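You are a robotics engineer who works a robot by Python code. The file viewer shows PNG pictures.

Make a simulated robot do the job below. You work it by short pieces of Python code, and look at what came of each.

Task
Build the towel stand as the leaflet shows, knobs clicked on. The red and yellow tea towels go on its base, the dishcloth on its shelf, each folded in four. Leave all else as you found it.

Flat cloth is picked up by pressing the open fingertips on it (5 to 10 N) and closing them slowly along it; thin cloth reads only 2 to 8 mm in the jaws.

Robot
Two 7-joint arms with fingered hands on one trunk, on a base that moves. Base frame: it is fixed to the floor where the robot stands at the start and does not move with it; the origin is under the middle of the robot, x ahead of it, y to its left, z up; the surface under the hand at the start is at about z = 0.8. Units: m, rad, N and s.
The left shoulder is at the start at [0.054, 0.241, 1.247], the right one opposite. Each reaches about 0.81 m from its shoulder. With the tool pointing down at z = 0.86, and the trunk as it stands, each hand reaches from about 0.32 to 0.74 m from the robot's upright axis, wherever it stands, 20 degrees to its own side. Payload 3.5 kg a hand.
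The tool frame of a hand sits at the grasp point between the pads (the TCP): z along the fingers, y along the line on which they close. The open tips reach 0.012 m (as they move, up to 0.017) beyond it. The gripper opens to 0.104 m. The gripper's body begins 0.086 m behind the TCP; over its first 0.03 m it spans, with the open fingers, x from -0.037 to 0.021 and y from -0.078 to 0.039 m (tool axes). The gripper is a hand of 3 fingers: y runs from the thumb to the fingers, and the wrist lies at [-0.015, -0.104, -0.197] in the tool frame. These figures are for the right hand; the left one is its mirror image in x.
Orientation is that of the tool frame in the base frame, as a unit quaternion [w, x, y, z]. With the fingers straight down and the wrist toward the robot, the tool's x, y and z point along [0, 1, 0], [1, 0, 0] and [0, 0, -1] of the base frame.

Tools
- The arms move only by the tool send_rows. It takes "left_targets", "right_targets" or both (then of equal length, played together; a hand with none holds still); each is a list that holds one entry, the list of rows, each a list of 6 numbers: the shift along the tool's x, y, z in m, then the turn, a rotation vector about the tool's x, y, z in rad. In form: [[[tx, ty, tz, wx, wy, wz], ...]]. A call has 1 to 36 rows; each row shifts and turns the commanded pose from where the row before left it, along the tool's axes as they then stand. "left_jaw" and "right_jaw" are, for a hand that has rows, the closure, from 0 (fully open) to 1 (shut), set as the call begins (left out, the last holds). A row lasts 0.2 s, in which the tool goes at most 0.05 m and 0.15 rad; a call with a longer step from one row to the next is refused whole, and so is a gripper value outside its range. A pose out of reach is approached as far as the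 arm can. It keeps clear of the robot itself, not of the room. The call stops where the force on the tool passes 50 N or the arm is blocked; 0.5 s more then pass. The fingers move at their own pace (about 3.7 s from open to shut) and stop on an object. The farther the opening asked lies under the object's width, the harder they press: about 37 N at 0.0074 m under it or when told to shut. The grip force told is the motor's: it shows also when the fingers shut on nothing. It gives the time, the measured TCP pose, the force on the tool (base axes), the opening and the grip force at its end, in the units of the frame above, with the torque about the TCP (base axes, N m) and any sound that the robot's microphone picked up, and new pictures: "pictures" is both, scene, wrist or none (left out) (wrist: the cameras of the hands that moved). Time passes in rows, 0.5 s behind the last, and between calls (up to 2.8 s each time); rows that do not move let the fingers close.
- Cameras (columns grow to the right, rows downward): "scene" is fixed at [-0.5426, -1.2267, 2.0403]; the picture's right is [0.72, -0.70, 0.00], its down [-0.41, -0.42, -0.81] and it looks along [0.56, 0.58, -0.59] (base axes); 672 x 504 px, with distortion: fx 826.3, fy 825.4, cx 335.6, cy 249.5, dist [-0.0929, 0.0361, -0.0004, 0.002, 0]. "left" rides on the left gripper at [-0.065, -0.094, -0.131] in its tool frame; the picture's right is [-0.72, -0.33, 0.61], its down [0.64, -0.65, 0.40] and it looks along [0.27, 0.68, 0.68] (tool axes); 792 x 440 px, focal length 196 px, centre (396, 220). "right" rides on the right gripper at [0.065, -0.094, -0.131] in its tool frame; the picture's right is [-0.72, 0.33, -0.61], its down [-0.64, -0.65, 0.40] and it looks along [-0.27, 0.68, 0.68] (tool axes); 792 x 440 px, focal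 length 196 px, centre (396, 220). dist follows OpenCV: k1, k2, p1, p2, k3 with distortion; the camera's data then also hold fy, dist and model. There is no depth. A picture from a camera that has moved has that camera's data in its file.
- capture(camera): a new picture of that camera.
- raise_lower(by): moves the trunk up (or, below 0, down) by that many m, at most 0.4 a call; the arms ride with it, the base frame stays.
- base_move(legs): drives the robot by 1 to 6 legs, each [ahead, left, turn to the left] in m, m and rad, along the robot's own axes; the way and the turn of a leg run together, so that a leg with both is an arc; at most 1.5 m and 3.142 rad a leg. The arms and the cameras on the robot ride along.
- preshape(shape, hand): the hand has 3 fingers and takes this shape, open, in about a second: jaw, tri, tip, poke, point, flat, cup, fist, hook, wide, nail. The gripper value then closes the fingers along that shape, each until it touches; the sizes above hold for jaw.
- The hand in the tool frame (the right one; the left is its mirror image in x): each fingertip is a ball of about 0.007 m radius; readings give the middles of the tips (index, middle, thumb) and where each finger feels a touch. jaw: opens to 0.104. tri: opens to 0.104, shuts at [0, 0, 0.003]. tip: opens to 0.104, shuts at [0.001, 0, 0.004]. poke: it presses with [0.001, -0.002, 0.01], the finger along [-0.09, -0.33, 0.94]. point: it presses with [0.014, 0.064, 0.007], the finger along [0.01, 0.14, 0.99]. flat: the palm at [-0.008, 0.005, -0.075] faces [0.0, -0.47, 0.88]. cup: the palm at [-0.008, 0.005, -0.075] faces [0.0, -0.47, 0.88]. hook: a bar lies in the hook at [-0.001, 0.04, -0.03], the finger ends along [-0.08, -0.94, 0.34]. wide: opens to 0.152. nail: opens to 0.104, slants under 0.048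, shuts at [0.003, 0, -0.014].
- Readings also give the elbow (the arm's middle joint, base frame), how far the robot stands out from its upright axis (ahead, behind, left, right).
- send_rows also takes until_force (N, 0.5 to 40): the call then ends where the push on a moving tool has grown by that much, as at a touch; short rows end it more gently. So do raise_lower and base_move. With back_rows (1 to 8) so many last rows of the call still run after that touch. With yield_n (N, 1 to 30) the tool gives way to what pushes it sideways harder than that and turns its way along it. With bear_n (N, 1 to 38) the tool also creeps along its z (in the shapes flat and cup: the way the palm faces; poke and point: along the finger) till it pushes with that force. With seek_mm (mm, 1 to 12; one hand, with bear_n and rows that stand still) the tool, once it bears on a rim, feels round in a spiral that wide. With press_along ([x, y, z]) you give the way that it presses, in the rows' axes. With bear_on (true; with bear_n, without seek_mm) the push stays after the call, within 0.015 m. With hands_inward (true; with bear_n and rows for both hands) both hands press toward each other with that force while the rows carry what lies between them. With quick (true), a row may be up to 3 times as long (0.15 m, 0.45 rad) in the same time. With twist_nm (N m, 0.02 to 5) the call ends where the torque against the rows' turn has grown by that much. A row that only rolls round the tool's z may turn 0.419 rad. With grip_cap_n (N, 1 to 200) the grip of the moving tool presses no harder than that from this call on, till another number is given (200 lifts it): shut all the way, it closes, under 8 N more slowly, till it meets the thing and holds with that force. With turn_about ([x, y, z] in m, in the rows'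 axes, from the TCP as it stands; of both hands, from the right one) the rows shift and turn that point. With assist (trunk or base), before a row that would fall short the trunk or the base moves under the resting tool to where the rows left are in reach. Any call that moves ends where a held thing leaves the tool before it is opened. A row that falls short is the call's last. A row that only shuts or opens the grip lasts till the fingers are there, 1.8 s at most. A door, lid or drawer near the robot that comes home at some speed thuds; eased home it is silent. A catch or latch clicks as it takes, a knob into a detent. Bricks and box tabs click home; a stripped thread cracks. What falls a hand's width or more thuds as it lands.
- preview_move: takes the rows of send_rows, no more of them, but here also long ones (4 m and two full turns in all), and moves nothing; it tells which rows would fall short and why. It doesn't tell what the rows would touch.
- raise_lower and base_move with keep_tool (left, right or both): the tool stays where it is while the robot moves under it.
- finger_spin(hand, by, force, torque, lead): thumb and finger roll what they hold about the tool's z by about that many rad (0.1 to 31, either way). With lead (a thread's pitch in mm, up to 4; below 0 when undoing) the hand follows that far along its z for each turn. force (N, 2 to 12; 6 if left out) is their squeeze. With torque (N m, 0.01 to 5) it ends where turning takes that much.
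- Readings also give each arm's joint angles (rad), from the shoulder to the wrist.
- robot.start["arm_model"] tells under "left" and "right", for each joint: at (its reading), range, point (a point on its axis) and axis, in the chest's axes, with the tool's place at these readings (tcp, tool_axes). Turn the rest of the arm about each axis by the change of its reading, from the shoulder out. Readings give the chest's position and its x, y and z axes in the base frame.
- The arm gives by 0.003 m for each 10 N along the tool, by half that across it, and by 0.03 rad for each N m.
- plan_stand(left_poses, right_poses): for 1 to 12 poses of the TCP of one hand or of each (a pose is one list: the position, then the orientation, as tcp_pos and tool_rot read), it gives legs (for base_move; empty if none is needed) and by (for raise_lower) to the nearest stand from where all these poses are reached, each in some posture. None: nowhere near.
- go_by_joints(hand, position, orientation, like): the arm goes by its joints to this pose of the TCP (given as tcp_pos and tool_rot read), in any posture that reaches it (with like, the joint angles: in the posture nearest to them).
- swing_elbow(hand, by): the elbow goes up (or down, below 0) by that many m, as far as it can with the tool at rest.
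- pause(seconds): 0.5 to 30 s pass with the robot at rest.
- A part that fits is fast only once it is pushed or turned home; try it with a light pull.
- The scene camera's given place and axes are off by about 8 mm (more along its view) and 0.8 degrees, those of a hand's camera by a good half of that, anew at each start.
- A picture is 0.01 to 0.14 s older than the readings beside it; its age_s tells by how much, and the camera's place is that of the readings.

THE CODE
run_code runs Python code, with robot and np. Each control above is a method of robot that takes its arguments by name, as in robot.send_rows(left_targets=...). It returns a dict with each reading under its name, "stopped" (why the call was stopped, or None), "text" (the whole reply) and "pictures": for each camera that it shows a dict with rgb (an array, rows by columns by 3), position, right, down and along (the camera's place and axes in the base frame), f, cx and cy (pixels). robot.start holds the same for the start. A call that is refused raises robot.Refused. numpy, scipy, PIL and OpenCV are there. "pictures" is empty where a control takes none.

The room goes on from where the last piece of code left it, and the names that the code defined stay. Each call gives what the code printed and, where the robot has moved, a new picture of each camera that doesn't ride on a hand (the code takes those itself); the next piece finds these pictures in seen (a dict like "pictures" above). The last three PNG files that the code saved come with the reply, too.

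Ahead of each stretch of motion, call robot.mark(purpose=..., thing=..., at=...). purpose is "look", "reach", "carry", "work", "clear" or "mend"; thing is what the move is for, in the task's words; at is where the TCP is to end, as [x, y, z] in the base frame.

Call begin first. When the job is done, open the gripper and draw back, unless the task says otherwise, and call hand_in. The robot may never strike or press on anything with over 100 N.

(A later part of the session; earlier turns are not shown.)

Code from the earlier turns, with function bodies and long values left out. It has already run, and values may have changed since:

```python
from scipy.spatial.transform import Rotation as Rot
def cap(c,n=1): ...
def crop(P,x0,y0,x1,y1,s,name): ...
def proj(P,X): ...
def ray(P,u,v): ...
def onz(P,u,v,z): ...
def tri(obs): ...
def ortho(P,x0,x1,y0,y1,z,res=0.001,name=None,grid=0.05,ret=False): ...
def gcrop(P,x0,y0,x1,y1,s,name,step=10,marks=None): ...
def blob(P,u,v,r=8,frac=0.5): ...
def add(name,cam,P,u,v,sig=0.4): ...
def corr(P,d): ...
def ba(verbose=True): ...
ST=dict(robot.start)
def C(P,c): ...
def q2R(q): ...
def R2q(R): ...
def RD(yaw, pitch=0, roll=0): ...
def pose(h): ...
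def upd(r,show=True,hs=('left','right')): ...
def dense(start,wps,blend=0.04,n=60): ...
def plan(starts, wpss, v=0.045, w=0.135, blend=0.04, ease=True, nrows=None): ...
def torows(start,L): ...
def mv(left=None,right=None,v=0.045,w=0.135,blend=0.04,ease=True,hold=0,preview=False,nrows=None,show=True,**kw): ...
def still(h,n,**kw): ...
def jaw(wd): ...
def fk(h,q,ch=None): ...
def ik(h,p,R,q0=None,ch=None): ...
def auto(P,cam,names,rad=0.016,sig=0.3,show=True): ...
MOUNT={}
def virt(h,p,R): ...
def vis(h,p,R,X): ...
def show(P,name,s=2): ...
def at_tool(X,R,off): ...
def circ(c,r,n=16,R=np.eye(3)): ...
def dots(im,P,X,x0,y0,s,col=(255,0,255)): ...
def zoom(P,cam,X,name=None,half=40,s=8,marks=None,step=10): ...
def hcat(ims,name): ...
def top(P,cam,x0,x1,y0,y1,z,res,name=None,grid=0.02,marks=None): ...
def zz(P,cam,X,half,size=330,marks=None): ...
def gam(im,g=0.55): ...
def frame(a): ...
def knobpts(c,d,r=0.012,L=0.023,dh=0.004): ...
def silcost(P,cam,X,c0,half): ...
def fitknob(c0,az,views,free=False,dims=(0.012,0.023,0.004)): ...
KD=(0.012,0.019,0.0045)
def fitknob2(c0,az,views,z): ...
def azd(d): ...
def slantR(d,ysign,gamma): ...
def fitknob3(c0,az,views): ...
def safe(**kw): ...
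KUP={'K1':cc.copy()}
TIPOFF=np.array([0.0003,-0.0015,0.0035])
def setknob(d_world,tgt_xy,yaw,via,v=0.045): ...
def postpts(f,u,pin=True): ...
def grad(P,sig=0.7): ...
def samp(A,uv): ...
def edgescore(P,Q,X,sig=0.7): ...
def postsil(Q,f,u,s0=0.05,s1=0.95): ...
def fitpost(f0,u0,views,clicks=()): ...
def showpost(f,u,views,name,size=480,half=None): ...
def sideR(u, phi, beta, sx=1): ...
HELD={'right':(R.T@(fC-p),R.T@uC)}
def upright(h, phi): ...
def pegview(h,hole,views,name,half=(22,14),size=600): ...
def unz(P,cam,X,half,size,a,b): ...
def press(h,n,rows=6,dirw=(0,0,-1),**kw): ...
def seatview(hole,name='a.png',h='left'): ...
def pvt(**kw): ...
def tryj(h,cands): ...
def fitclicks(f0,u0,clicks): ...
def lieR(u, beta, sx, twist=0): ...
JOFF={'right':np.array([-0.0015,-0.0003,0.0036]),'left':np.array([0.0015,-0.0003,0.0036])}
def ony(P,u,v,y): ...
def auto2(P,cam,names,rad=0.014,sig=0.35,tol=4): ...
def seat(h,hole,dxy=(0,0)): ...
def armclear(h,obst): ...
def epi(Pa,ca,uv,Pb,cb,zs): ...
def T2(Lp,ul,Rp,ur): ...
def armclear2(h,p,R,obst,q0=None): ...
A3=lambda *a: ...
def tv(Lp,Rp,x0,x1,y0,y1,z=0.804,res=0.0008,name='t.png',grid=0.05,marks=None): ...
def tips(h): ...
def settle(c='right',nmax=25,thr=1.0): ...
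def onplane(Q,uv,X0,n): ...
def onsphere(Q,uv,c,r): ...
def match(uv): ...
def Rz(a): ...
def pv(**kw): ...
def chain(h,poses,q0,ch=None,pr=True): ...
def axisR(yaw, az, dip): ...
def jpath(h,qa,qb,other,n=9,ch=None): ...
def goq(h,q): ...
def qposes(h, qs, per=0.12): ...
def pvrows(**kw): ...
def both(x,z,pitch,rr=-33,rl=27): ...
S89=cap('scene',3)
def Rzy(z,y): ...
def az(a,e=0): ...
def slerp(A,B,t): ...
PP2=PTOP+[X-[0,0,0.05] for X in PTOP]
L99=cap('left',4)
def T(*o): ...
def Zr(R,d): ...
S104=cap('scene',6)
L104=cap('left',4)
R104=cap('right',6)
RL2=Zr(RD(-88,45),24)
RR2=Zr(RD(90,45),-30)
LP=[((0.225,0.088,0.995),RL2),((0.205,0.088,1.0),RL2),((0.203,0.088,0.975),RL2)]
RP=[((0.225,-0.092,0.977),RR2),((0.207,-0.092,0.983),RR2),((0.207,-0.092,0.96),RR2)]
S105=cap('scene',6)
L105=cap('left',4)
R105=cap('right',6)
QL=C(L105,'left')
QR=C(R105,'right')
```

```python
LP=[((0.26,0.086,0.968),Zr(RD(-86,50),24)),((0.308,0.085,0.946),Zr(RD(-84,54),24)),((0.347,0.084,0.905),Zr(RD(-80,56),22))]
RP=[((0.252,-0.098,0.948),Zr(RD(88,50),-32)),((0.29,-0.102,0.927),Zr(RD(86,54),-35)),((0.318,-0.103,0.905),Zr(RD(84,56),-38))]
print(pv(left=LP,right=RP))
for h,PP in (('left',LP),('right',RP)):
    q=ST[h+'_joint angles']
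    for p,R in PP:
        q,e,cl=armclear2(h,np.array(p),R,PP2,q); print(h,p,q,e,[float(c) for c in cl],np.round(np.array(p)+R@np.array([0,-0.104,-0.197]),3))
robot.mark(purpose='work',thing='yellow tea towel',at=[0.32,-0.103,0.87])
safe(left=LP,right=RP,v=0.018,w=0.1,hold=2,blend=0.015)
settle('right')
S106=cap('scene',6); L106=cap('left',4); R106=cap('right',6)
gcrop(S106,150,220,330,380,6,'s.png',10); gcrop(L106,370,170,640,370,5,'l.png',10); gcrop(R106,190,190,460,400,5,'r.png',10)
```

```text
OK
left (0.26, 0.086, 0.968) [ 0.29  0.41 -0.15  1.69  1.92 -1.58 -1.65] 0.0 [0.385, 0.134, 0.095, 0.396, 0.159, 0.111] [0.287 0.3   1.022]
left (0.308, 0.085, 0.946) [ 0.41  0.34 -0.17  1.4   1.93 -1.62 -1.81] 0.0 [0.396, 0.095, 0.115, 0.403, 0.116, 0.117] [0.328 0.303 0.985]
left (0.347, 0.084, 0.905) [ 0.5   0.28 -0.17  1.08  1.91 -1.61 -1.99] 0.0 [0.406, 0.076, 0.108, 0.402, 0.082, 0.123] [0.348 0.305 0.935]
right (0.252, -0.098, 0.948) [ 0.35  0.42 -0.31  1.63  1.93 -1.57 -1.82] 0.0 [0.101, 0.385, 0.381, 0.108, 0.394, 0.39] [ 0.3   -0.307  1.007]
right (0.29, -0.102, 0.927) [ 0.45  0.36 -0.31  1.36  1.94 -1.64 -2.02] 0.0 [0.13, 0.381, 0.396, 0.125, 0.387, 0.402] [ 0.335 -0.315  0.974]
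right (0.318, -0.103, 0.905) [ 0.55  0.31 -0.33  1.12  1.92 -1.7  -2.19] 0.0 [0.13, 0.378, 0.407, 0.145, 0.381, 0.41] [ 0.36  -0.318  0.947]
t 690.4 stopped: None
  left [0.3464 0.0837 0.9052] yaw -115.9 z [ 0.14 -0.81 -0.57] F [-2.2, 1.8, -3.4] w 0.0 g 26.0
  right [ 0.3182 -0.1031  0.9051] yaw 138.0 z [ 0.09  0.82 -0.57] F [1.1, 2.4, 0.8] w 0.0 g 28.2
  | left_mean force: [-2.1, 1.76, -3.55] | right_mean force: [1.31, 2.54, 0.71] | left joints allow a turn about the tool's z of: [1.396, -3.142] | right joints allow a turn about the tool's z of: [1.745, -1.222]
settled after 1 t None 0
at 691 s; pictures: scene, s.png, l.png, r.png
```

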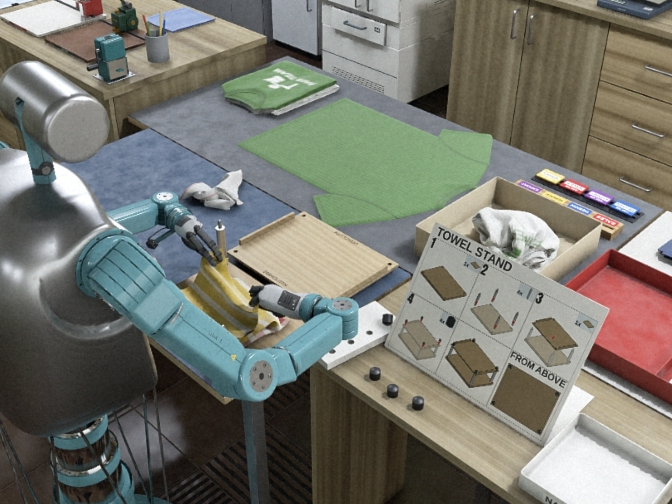

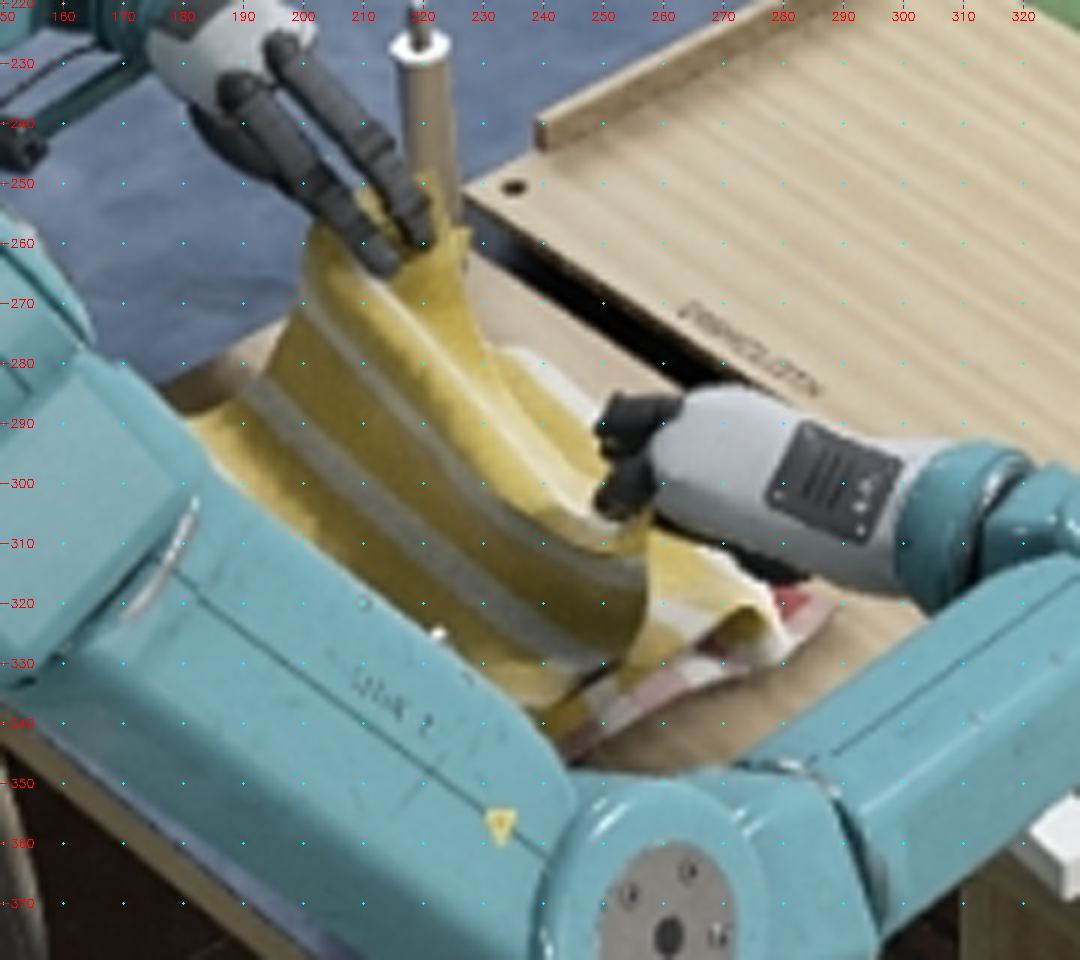

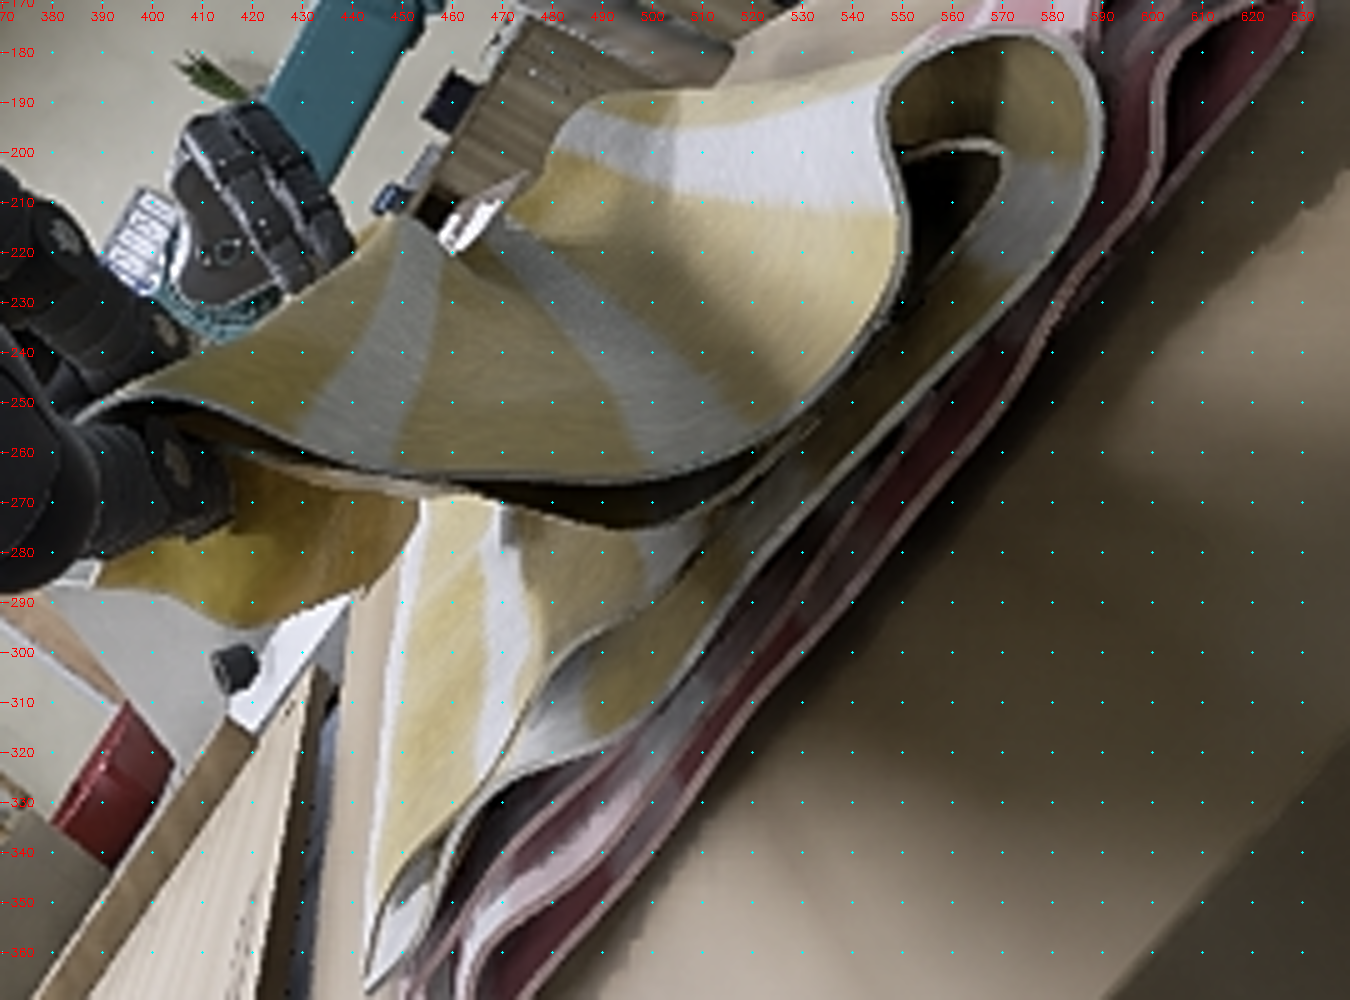

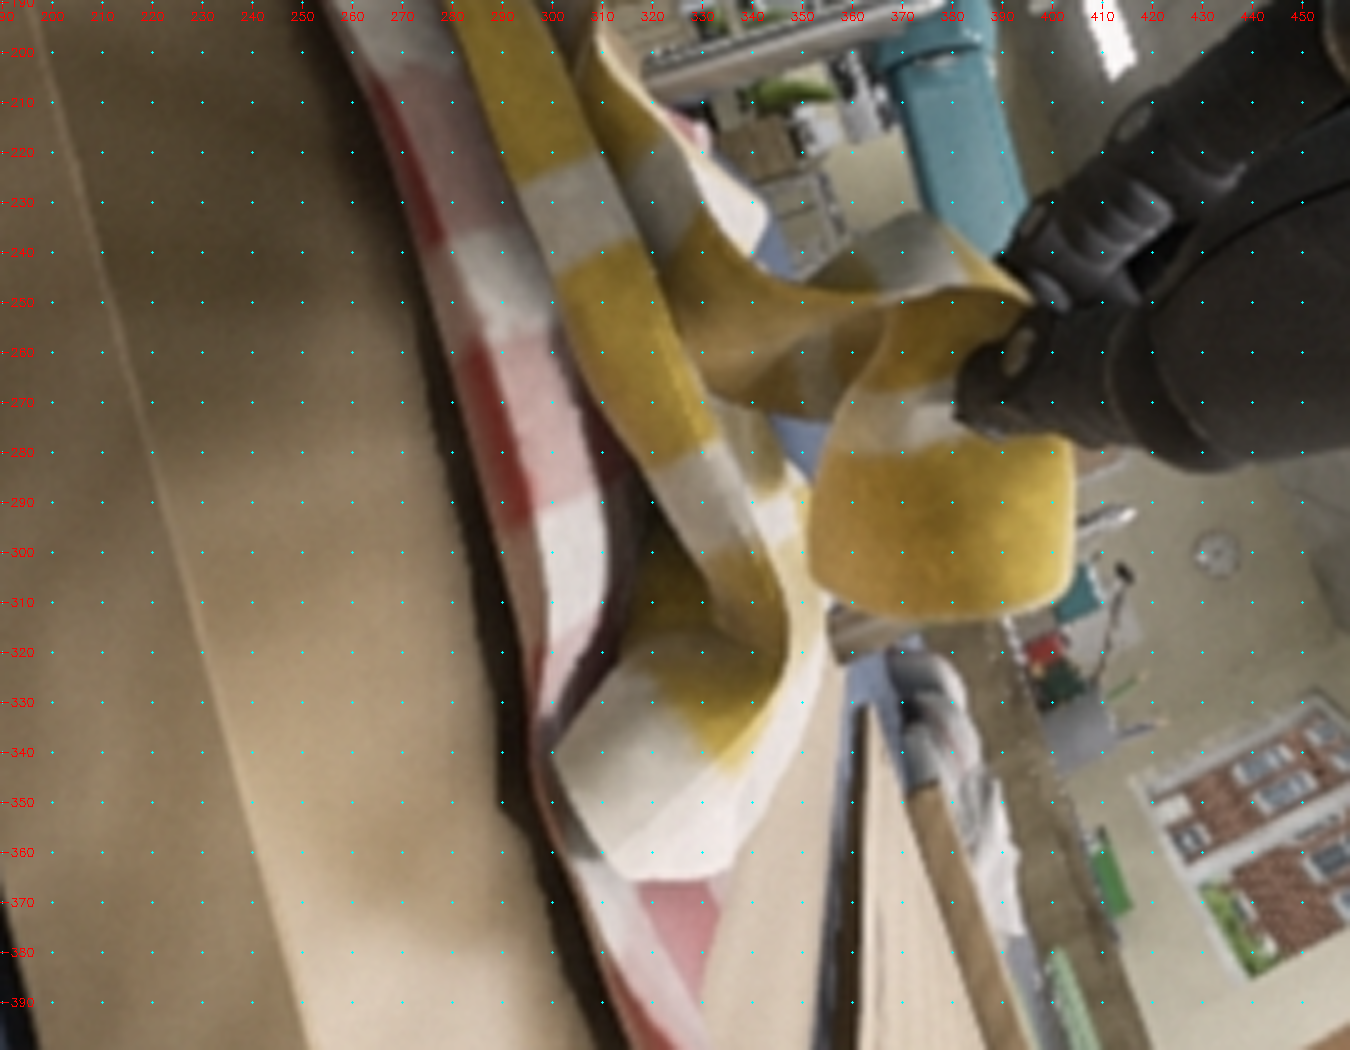

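```python
RL=Zr(RD(-74,55),8); RR=Zr(RD(84,56),-25)
safe(left=[((0.364,0.084,0.882),Zr(RD(-77,55),15)),((0.373,0.084,0.859),RL)],right=[((0.336,-0.103,0.888),Zr(RD(84,56),-35)),((0.334,-0.103,0.866),RR)],v=0.012,w=0.1,hold=1,blend=0.005)
robot.mark(purpose='clear',thing='yellow tea towel',at=[0.33,-0.2,0.99])
still('both',5,left_jaw=jaw(0.02),right_jaw=jaw(0.02))
safe(left=[((0.376,0.115,0.859),RL),((0.365,0.155,0.862),RL),((0.35,0.19,0.90),RL),((0.33,0.22,0.99),RD(-70,35,0))],right=[((0.345,-0.125,0.869),RR),((0.348,-0.155,0.875),RR),((0.34,-0.18,0.91),Zr(RD(84,50),-15)),((0.33,-0.20,0.99),RD(75,35,0))],v=0.018,w=0.1,hold=1,blend=0.01)
settle('right')
S107=cap('scene',6); L107=cap('left',6); R107=cap('right',6)
gcrop(S107,150,220,330,380,6,'s.png',10); gcrop(L107,440,165,600,310,7,'l.png',10); gcrop(R107,185,180,360,330,7,'r.png',10)
```

```text
t 692.3 stopped: None
  left [0.373  0.0843 0.8589] yaw -87.3 z [ 0.23 -0.79 -0.57] F [-2.3, 2.2, -3.4] w 0.0 g 26.0
  right [ 0.3344 -0.1027  0.8661] yaw 124.3 z [ 0.08  0.82 -0.56] F [1.8, 1.9, 0.9] w 0.0 g 28.2
  | left joints allow a turn about the tool's z of: [1.396, -1.222] | right joints allow a turn about the tool's z of: [1.571, -1.047]
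t 694.1 stopped: None
  left [0.3731 0.0841 0.8592] yaw -87.4 z [ 0.23 -0.79 -0.57] F [-1.7, 2.3, -3.3] w 0.022 g 0.0
  right [ 0.3344 -0.1033  0.8662] yaw 124.3 z [ 0.08  0.82 -0.56] F [1.7, 1.8, 0.6] w 0.0207 g 0.1
  | left_mean force: [-2.11, 2.26, -3.39] | right_mean force: [1.75, 1.9, 0.73] | left joints allow a turn about the tool's z of: [1.396, -1.222] | right joints allow a turn about the tool's z of: [1.571, -1.047]
t 697.4 stopped: None
  left [0.33   0.2202 0.9899] yaw -69.9 z [ 0.2  -0.54 -0.82] F [-0.6, 1.3, -2.3] w 0.022 g 0.1
  right [ 0.3301 -0.1999  0.9895] yaw 74.6 z [ 0.15  0.55 -0.82] F [1.3, 1.1, 0.1] w 0.0209 g 0.1
  | left joints allow a turn about the tool's z of: [2.443, -3.316] | right joints allow a turn about the tool's z of: [2.269, -2.443]
settled after 1 t None 0
at 697 s; pictures: scene, s.png, l.png, r.png
```

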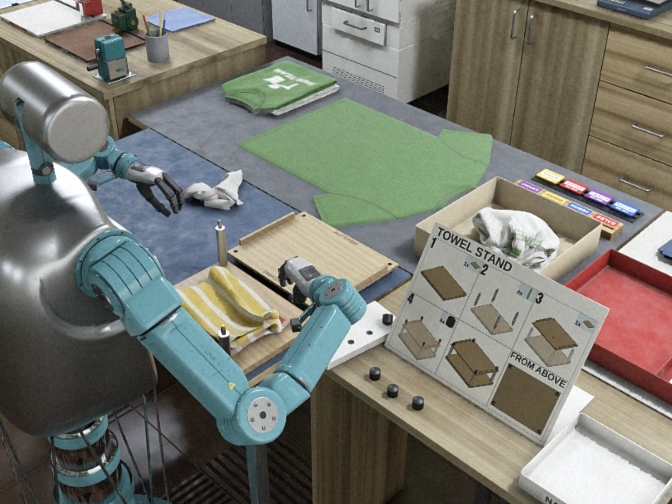

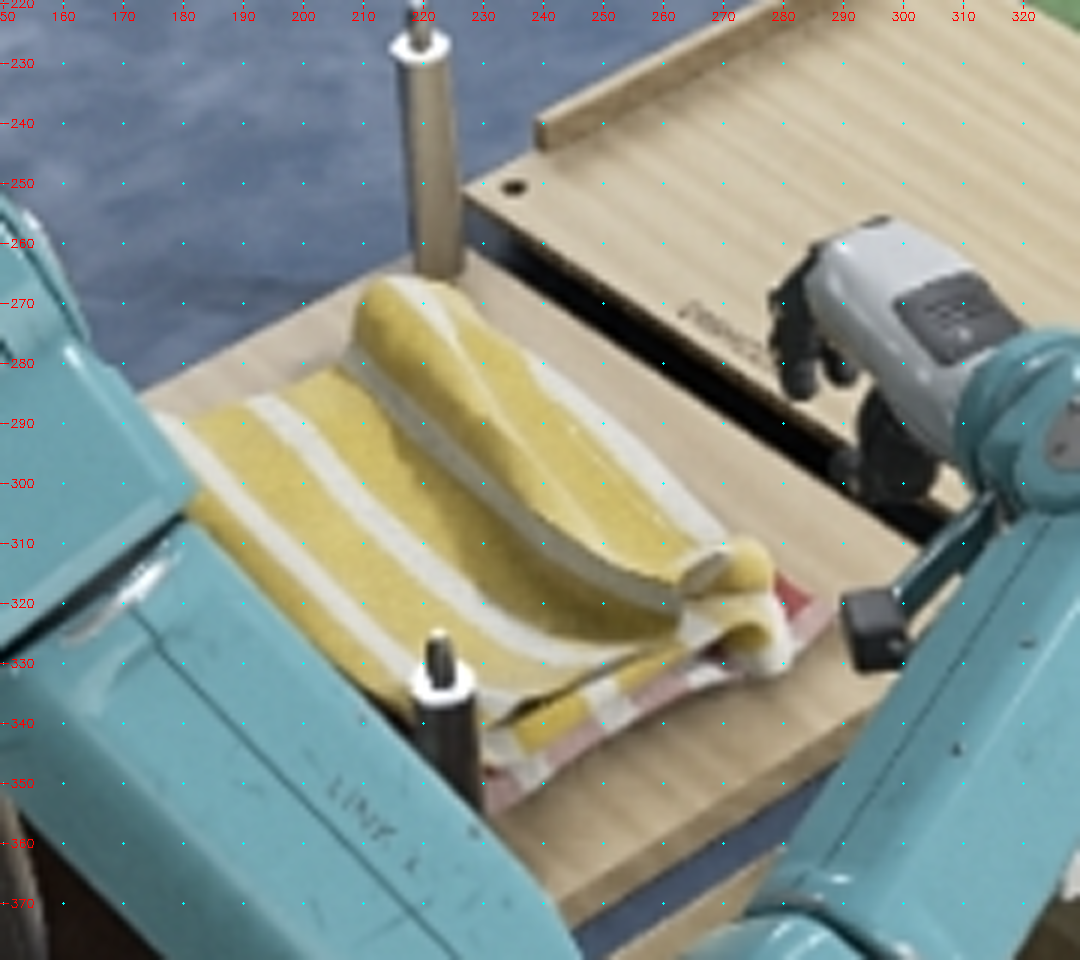

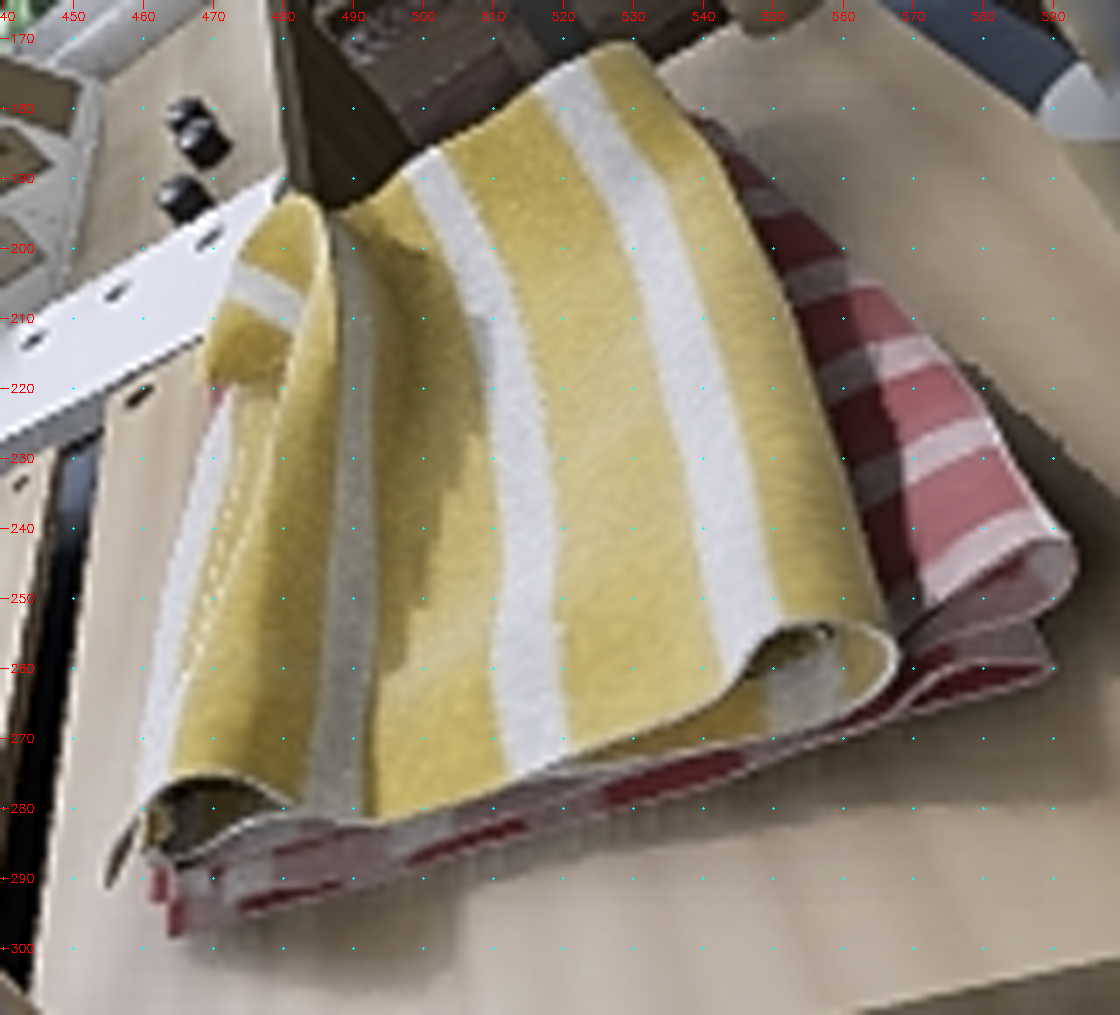

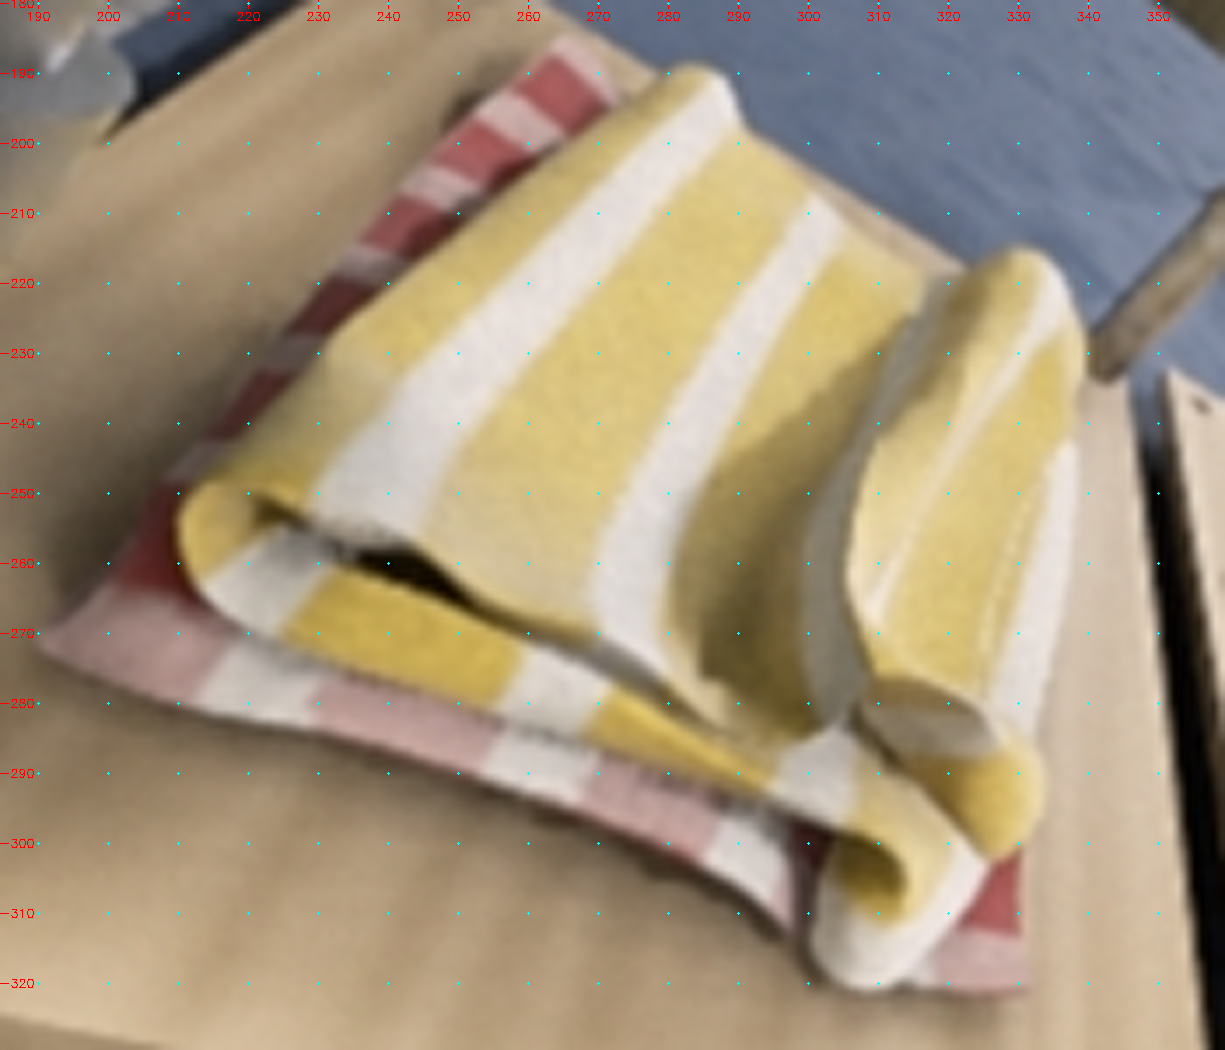

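```python
print(TIPOFF,JOFF,KD if 'KD' in globals() else None,KUP,HELD)
S=cap('scene',8)
gcrop(S89,285,285,440,420,8,'s.png',10)
```

```text
[ 0.0003 -0.0015  0.0035] {'right': array([-0.0015, -0.0003,  0.0036]), 'left': array([ 0.0015, -0.0003,  0.0036])} (0.012, 0.019, 0.0045) {'K1': array([ 0.41775836, -0.3672167 ,  0.80928395]), 'K3': array([ 0.4098784 , -0.4305114 ,  0.80980517]), 'K2': array([ 0.42019547, -0.49032003,  0.808566  ])} {'right': (array([ 0.03039314,  0.00011457, -0.01062231]), array([-0.91871733,  0.00659919,  0.39486063])), 'left': (array([-0.05932412, -0.0003814 ,  0.01776952]), array([ 0.97444562, -0.00010127, -0.22445438]))}
at 697 s; pictures: s.png
```

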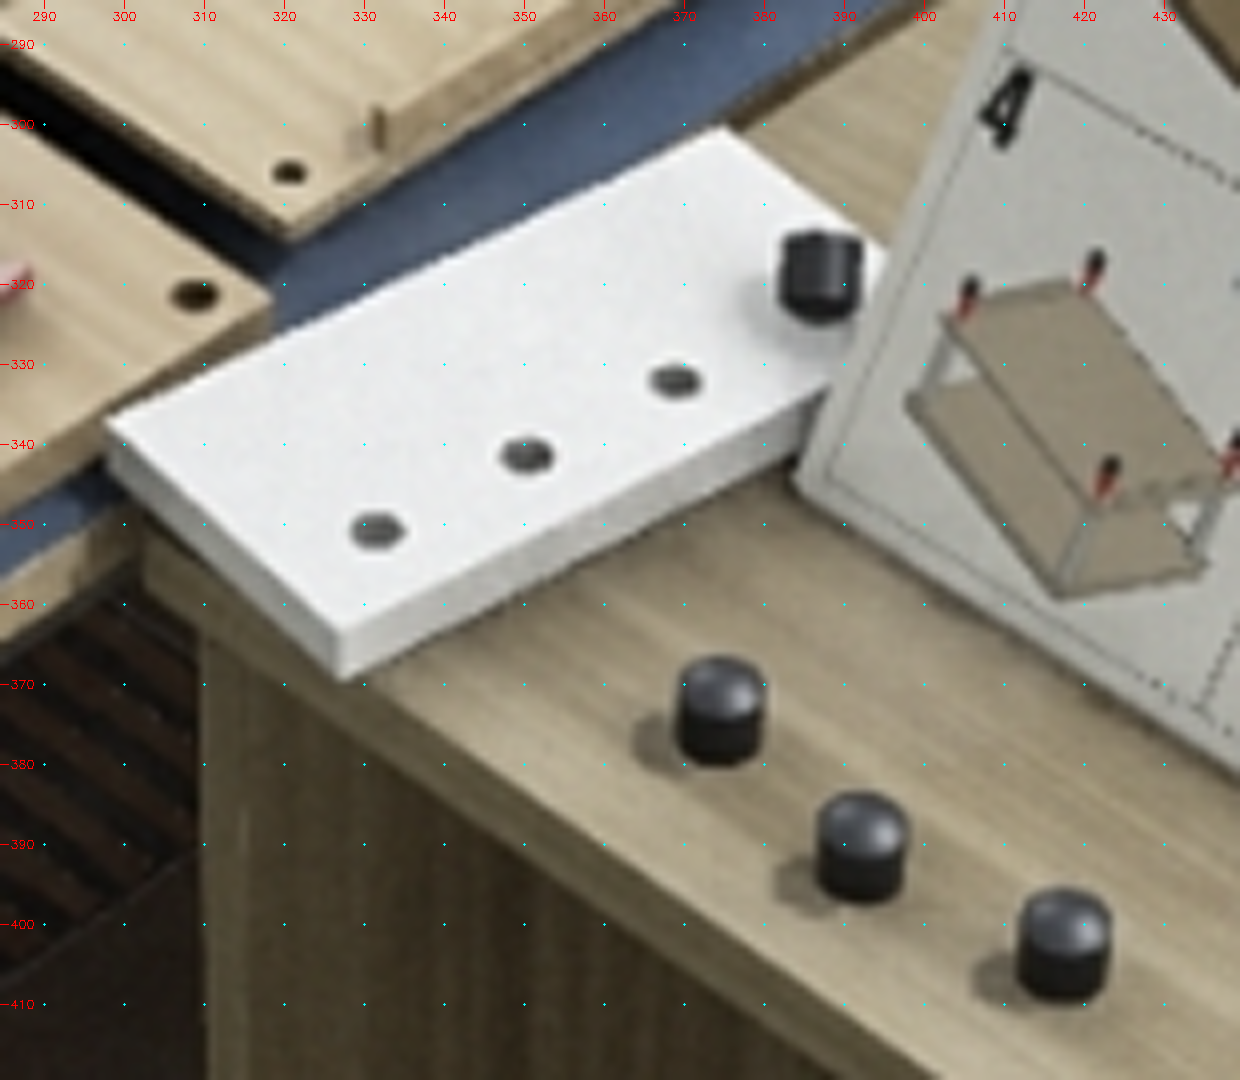

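```python
QS=C(S89,'scene')
for nm,uv in (('NL',(297.8,336.8)),('NR',(327,363)),('FL',(374.5,299.8)),('h1',(331.5,350.5)),('h2',(350,341.3)),('h3',(368.8,332)),('b2FR',(308.7,321.3))):
    print(nm,np.round(onz(QS,*uv,0.82),4))
print('NR bottom',np.round(onz(QS,327,369.5,0.80),4))
print('desk edge',np.round(onz(QS,302.5,350.5,0.80),3),np.round(onz(QS,400,412,0.80),3))
gcrop(L107,330,230,470,380,7,'l.png',10); gcrop(R107,300,300,480,420,7,'r.png',10)
gcrop(L99,300,270,440,440,7,'t.png',10)
```

```text
NL [ 0.3711 -0.1768  0.82  ]
NR [ 0.3593 -0.283   0.82  ]
FL [ 0.5894 -0.2038  0.82  ]
h1 [ 0.3938 -0.2611  0.82  ]
h2 [ 0.4442 -0.2676  0.82  ]
h3 [ 0.4967 -0.2746  0.82  ]
b2FR [ 0.4247 -0.1543  0.82  ]
NR bottom [ 0.36   -0.2823  0.8   ]
desk edge [ 0.363 -0.201  0.8  ] [ 0.381 -0.476  0.8  ]
at 697 s; pictures: l.png, r.png, t.png
```

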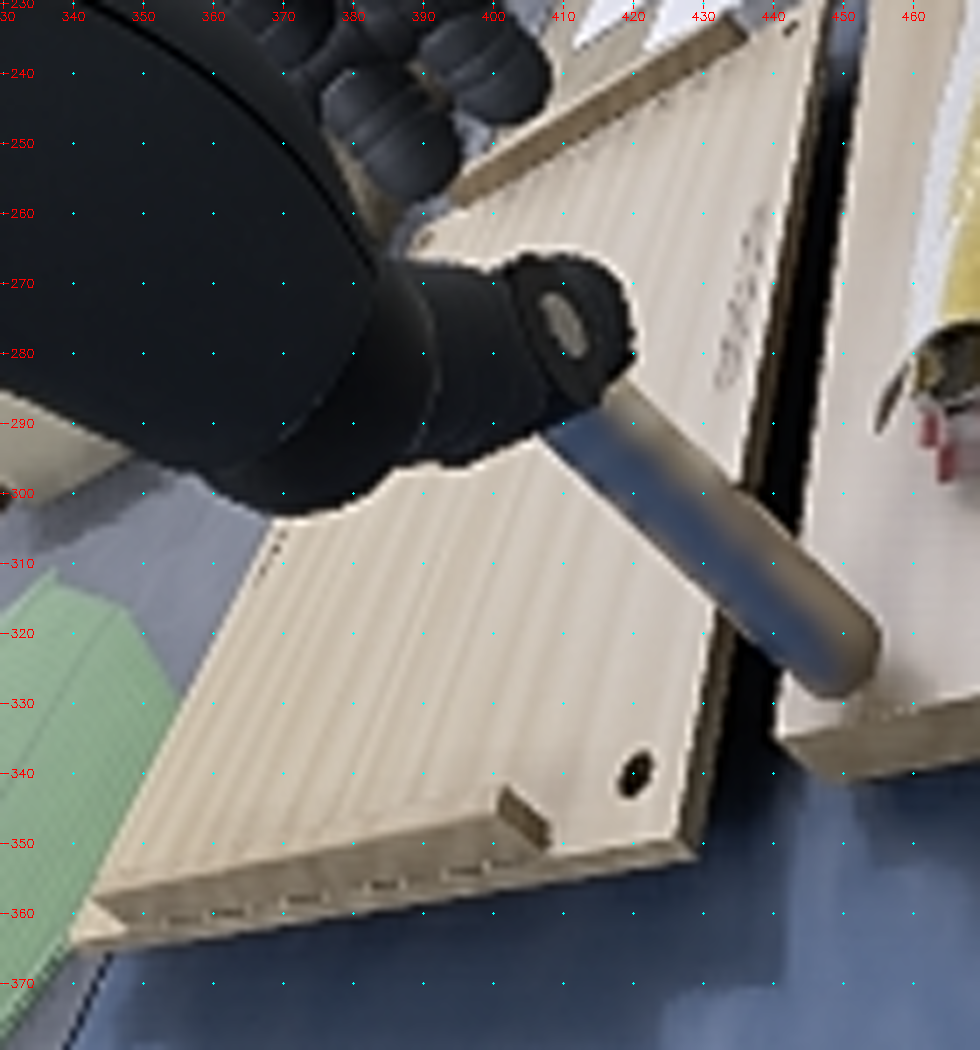

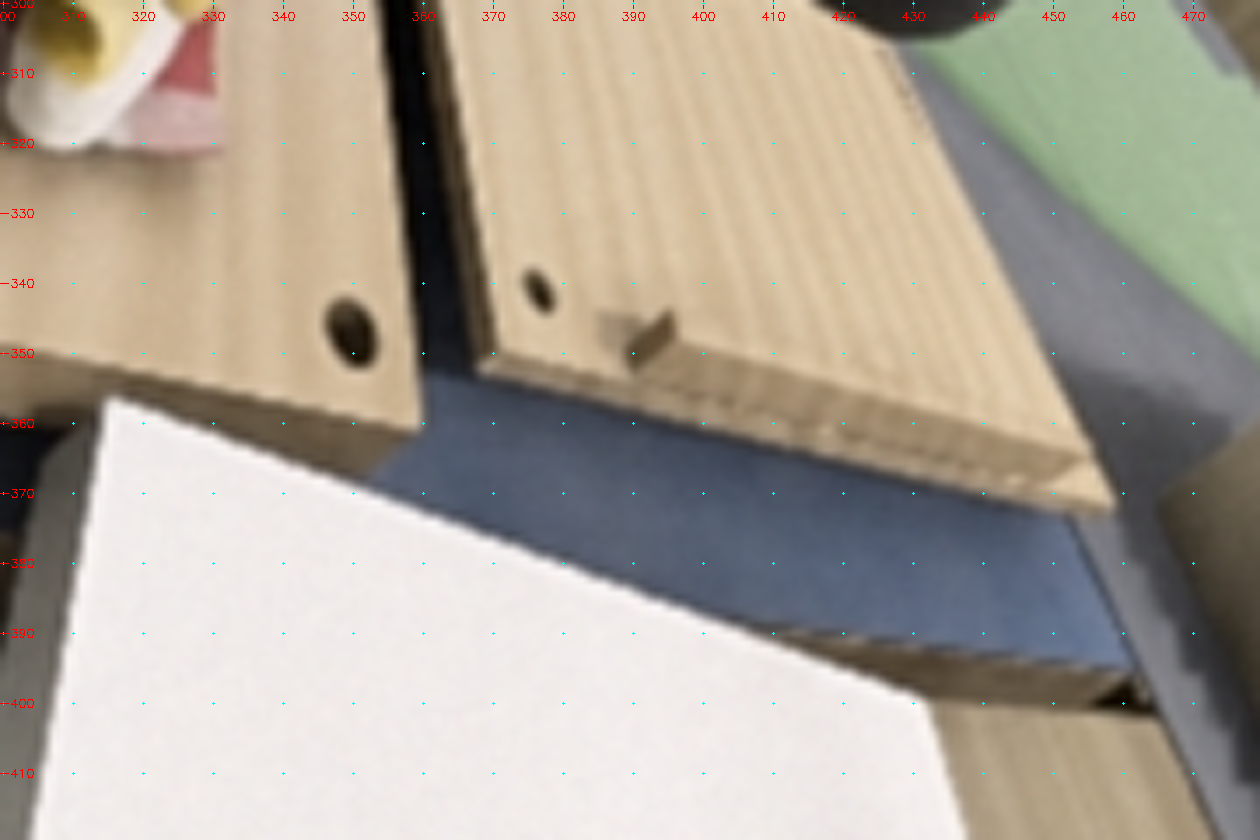

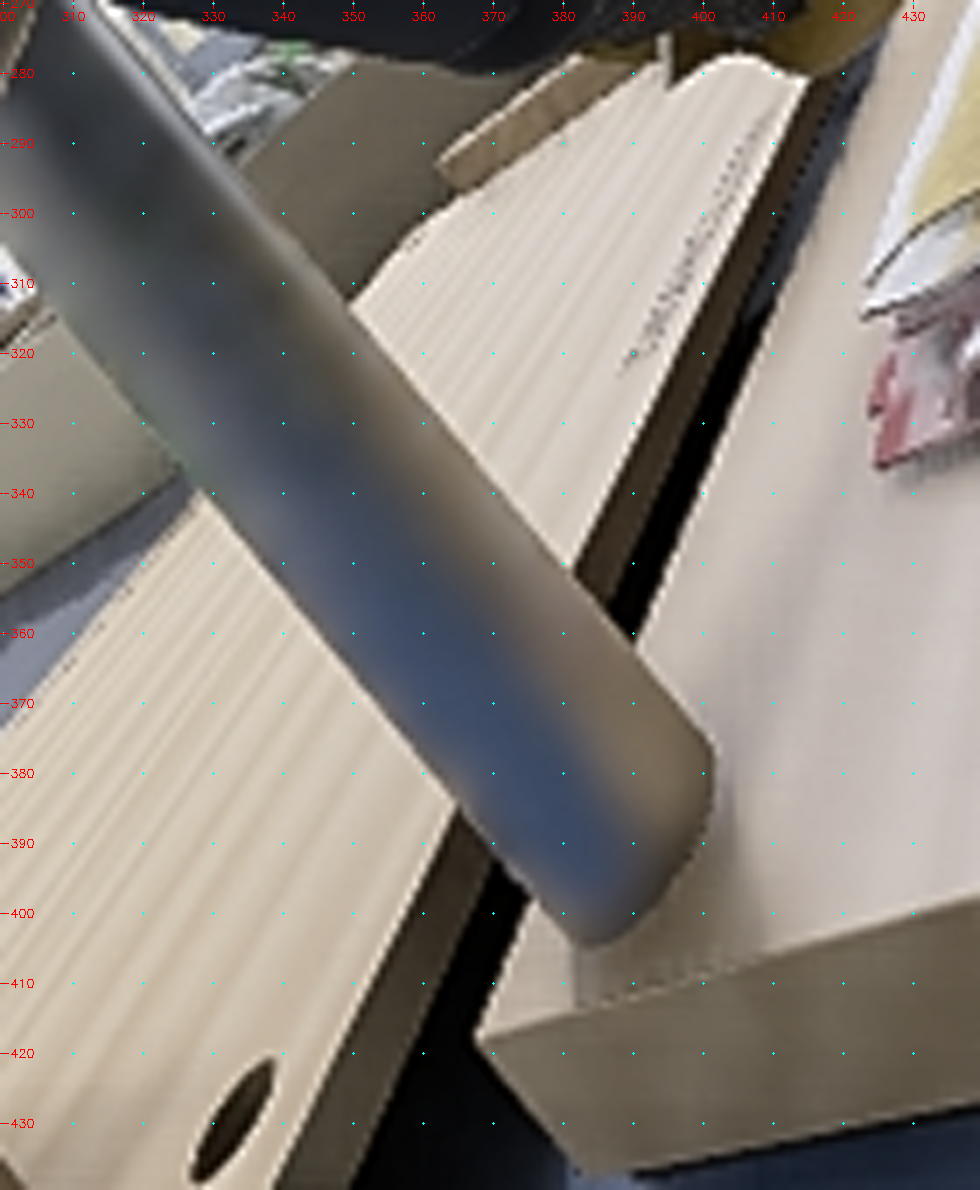

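```python
cp=np.array(ST['chest position']); cR=np.array(ST['chest axes']).T; print(cp, ST['robot x, y, heading'])
ch=(cp+[0.06,0,0],cR)
chain('right',[((0.55,-0.23,0.93),RD(20,10,0)),((0.612,-0.232,0.86),RD(0,5,0)),((0.612,-0.232,0.816),RD(0,5,0)),((0.53,-0.232,0.816),RD(0,0,0)),((0.46,-0.30,0.90),RD(-40,0,40)),((0.48,-0.277,0.834),RD(-50,0,62))],ST['right_joint angles'],ch)
print('alt')
chain('right',[((0.53,-0.232,0.816),RD(0,0,0)),((0.46,-0.30,0.90),RD(70,0,-30)),((0.48,-0.277,0.834),RD(130,0,-55)),((0.42,-0.45,0.9),RD(40,0,10)),((0.415,-0.555,0.81),RD(-70,0,65))],ST['right_joint angles'],ch)
print('set for first option')
chain('right',[((0.48,-0.277,0.9),RD(-50,0,62)),((0.42,-0.45,0.92),RD(20,0,0)),((0.415,-0.555,0.81),RD(90,0,-58)),((0.415,-0.555,0.81),RD(60,0,-58))],ST['right_joint angles'],ch)
```

```text
[-0.0732 -0.0192  1.2532] [-0.1047, -0.0172, 0.002]
[ 0.55 -0.23  0.93] [ 0.59  0.32 -0.23  1.6   0.5  -1.2  -0.09] 0.0 0.0 elbow [ 0.17 -0.35  1.01] forearm down -20
[ 0.612 -0.232  0.86 ] [ 0.76  0.13 -0.28  1.1   0.13 -1.    0.22] 0.0 0.0 elbow [ 0.21 -0.29  1.03] forearm down -3
[ 0.612 -0.232  0.816] [ 0.76  0.11 -0.29  0.93  0.12 -0.84  0.22] 0.0 0.0 elbow [ 0.21 -0.28  1.03] forearm down 6
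[ 0.53  -0.232  0.816] [ 0.51  0.18 -0.28  1.39  0.12 -1.13  0.26] 0.0 0.0 elbow [ 0.15 -0.31  0.99] forearm down -5
[ 0.46 -0.3   0.9 ] [ 0.1  -0.01  0.28  2.    0.24 -1.13  0.66] 0.0 0.0 elbow [ 0.04 -0.27  0.95] forearm down -19
[ 0.48  -0.277  0.834] [-0.   -0.08  0.25  1.66  0.53 -0.43  0.63] 0.0 0.0 elbow [ 0.01 -0.24  0.95] forearm down 7
alt
[ 0.53  -0.232  0.816] [ 0.5   0.16 -0.25  1.39  0.1  -1.13  0.23] 0.0 0.0 elbow [ 0.15 -0.3   0.99] forearm down -5
[ 0.46 -0.3   0.9 ] [ 0.3   0.72 -0.25  1.86  0.98 -1.04 -1.05] 0.0 0.0 elbow [ 0.08 -0.45  1.03] forearm down -10
[ 0.48  -0.277  0.834] [ 0.61  0.45 -0.1   0.87  1.53 -1.57 -2.92] 0.0 0.0 elbow [ 0.17 -0.39  1.03] forearm down 14
[ 0.42 -0.45  0.9 ] [ 0.48  0.58  0.31  1.31  1.05 -1.68 -0.92] 0.0 0.0 elbow [ 0.13 -0.43  1.03] forearm down -12
[ 0.415 -0.555  0.81 ] [-0.15  0.53  0.23  1.31  1.92 -0.   -0.02] 0.0 0.0 elbow [-0.03 -0.42  1.  ] forearm down 24
set for first option
[ 0.48  -0.277  0.9  ] [ 0.05  0.65 -0.39  1.9   2.83  0.63 -0.89] 0.0 0.0 elbow [ 0.02 -0.43  1.  ] forearm down 5
[ 0.42 -0.45  0.92] [ 0.43  1.33 -0.58  1.72  1.37 -0.73 -0.1 ] 0.0 0.0 elbow [ 0.06 -0.55  1.18] forearm down 13
[ 0.415 -0.555  0.81 ] [ 0.66  1.05 -1.34  0.59  0.14  1.15 -0.3 ] 0.0 0.0 elbow [ 0.11 -0.51  1.11] forearm down 40
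[ 0.415 -0.555  0.81 ] [ 0.23  1.24 -0.93  1.3   0.92  0.42 -0.87] 0.0 0.0 elbow [ 0.04 -0.54  1.14] forearm down 48
at 697 s; pictures: none, as the robot has not moved
```

```python
robot.mark(purpose='mend',thing='holder, drawn out to serve as a tool for the fallen post',at=[0.612,-0.232,0.816])
upd(robot.base_move(legs=[[0.06,0,0]])); print(ST['robot x, y, heading'])
upd(robot.preshape(shape='tip',hand='right'),hs=('right',))
safe(right=[((0.52,-0.225,0.96),RD(25,10,0)),((0.60,-0.23,0.90),RD(0,5,0))],right_jaw=1.0,grip_cap_n=15,hold=8)
print(ST['right_fingertips'])
R110=cap('right',8); S110=cap('scene',6)
show(R110,'r.png'); gcrop(S110,285,225,440,400,6,'s.png',10)
```

```text
t 698.6 stopped: None
  left [0.3905 0.22   0.9894] yaw -70.0 z [ 0.19 -0.54 -0.82] F [-0.8, 2.2, -2.2] w 0.022 g 0.0
  right [ 0.3903 -0.1999  0.989 ] yaw 74.7 z [ 0.15  0.56 -0.82] F [1.0, 1.8, -0.1] w 0.0209 g 0.0
[-0.0478, -0.0189, 0.001]
t 699.5 stopped: None
  right [ 0.3899 -0.1999  0.9894] yaw 74.7 z [ 0.15  0.56 -0.82] F [0.5, 1.2, 0.9] w 0.0937 g 0.1
t 704.4 stopped: None
  right [ 0.6    -0.2302  0.9002] yaw 0.1 z [ 0.09  0.   -1.  ] F [-0.9, 0.4, -0.1] w 0.0 g 3.6
  | left_mean force: [-0.61, 1.74, -2.16] | right_mean force: [-0.8, 0.36, 0.13] | right joints allow a turn about the tool's z of: [1.396, -1.222]
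[[0.002, 0.0025, 0.004], [-0.0094, -0.0035, -0.048], [0.0001, -0.0074, 0.0042]]
at 705 s; pictures: scene, r.png, s.png
```

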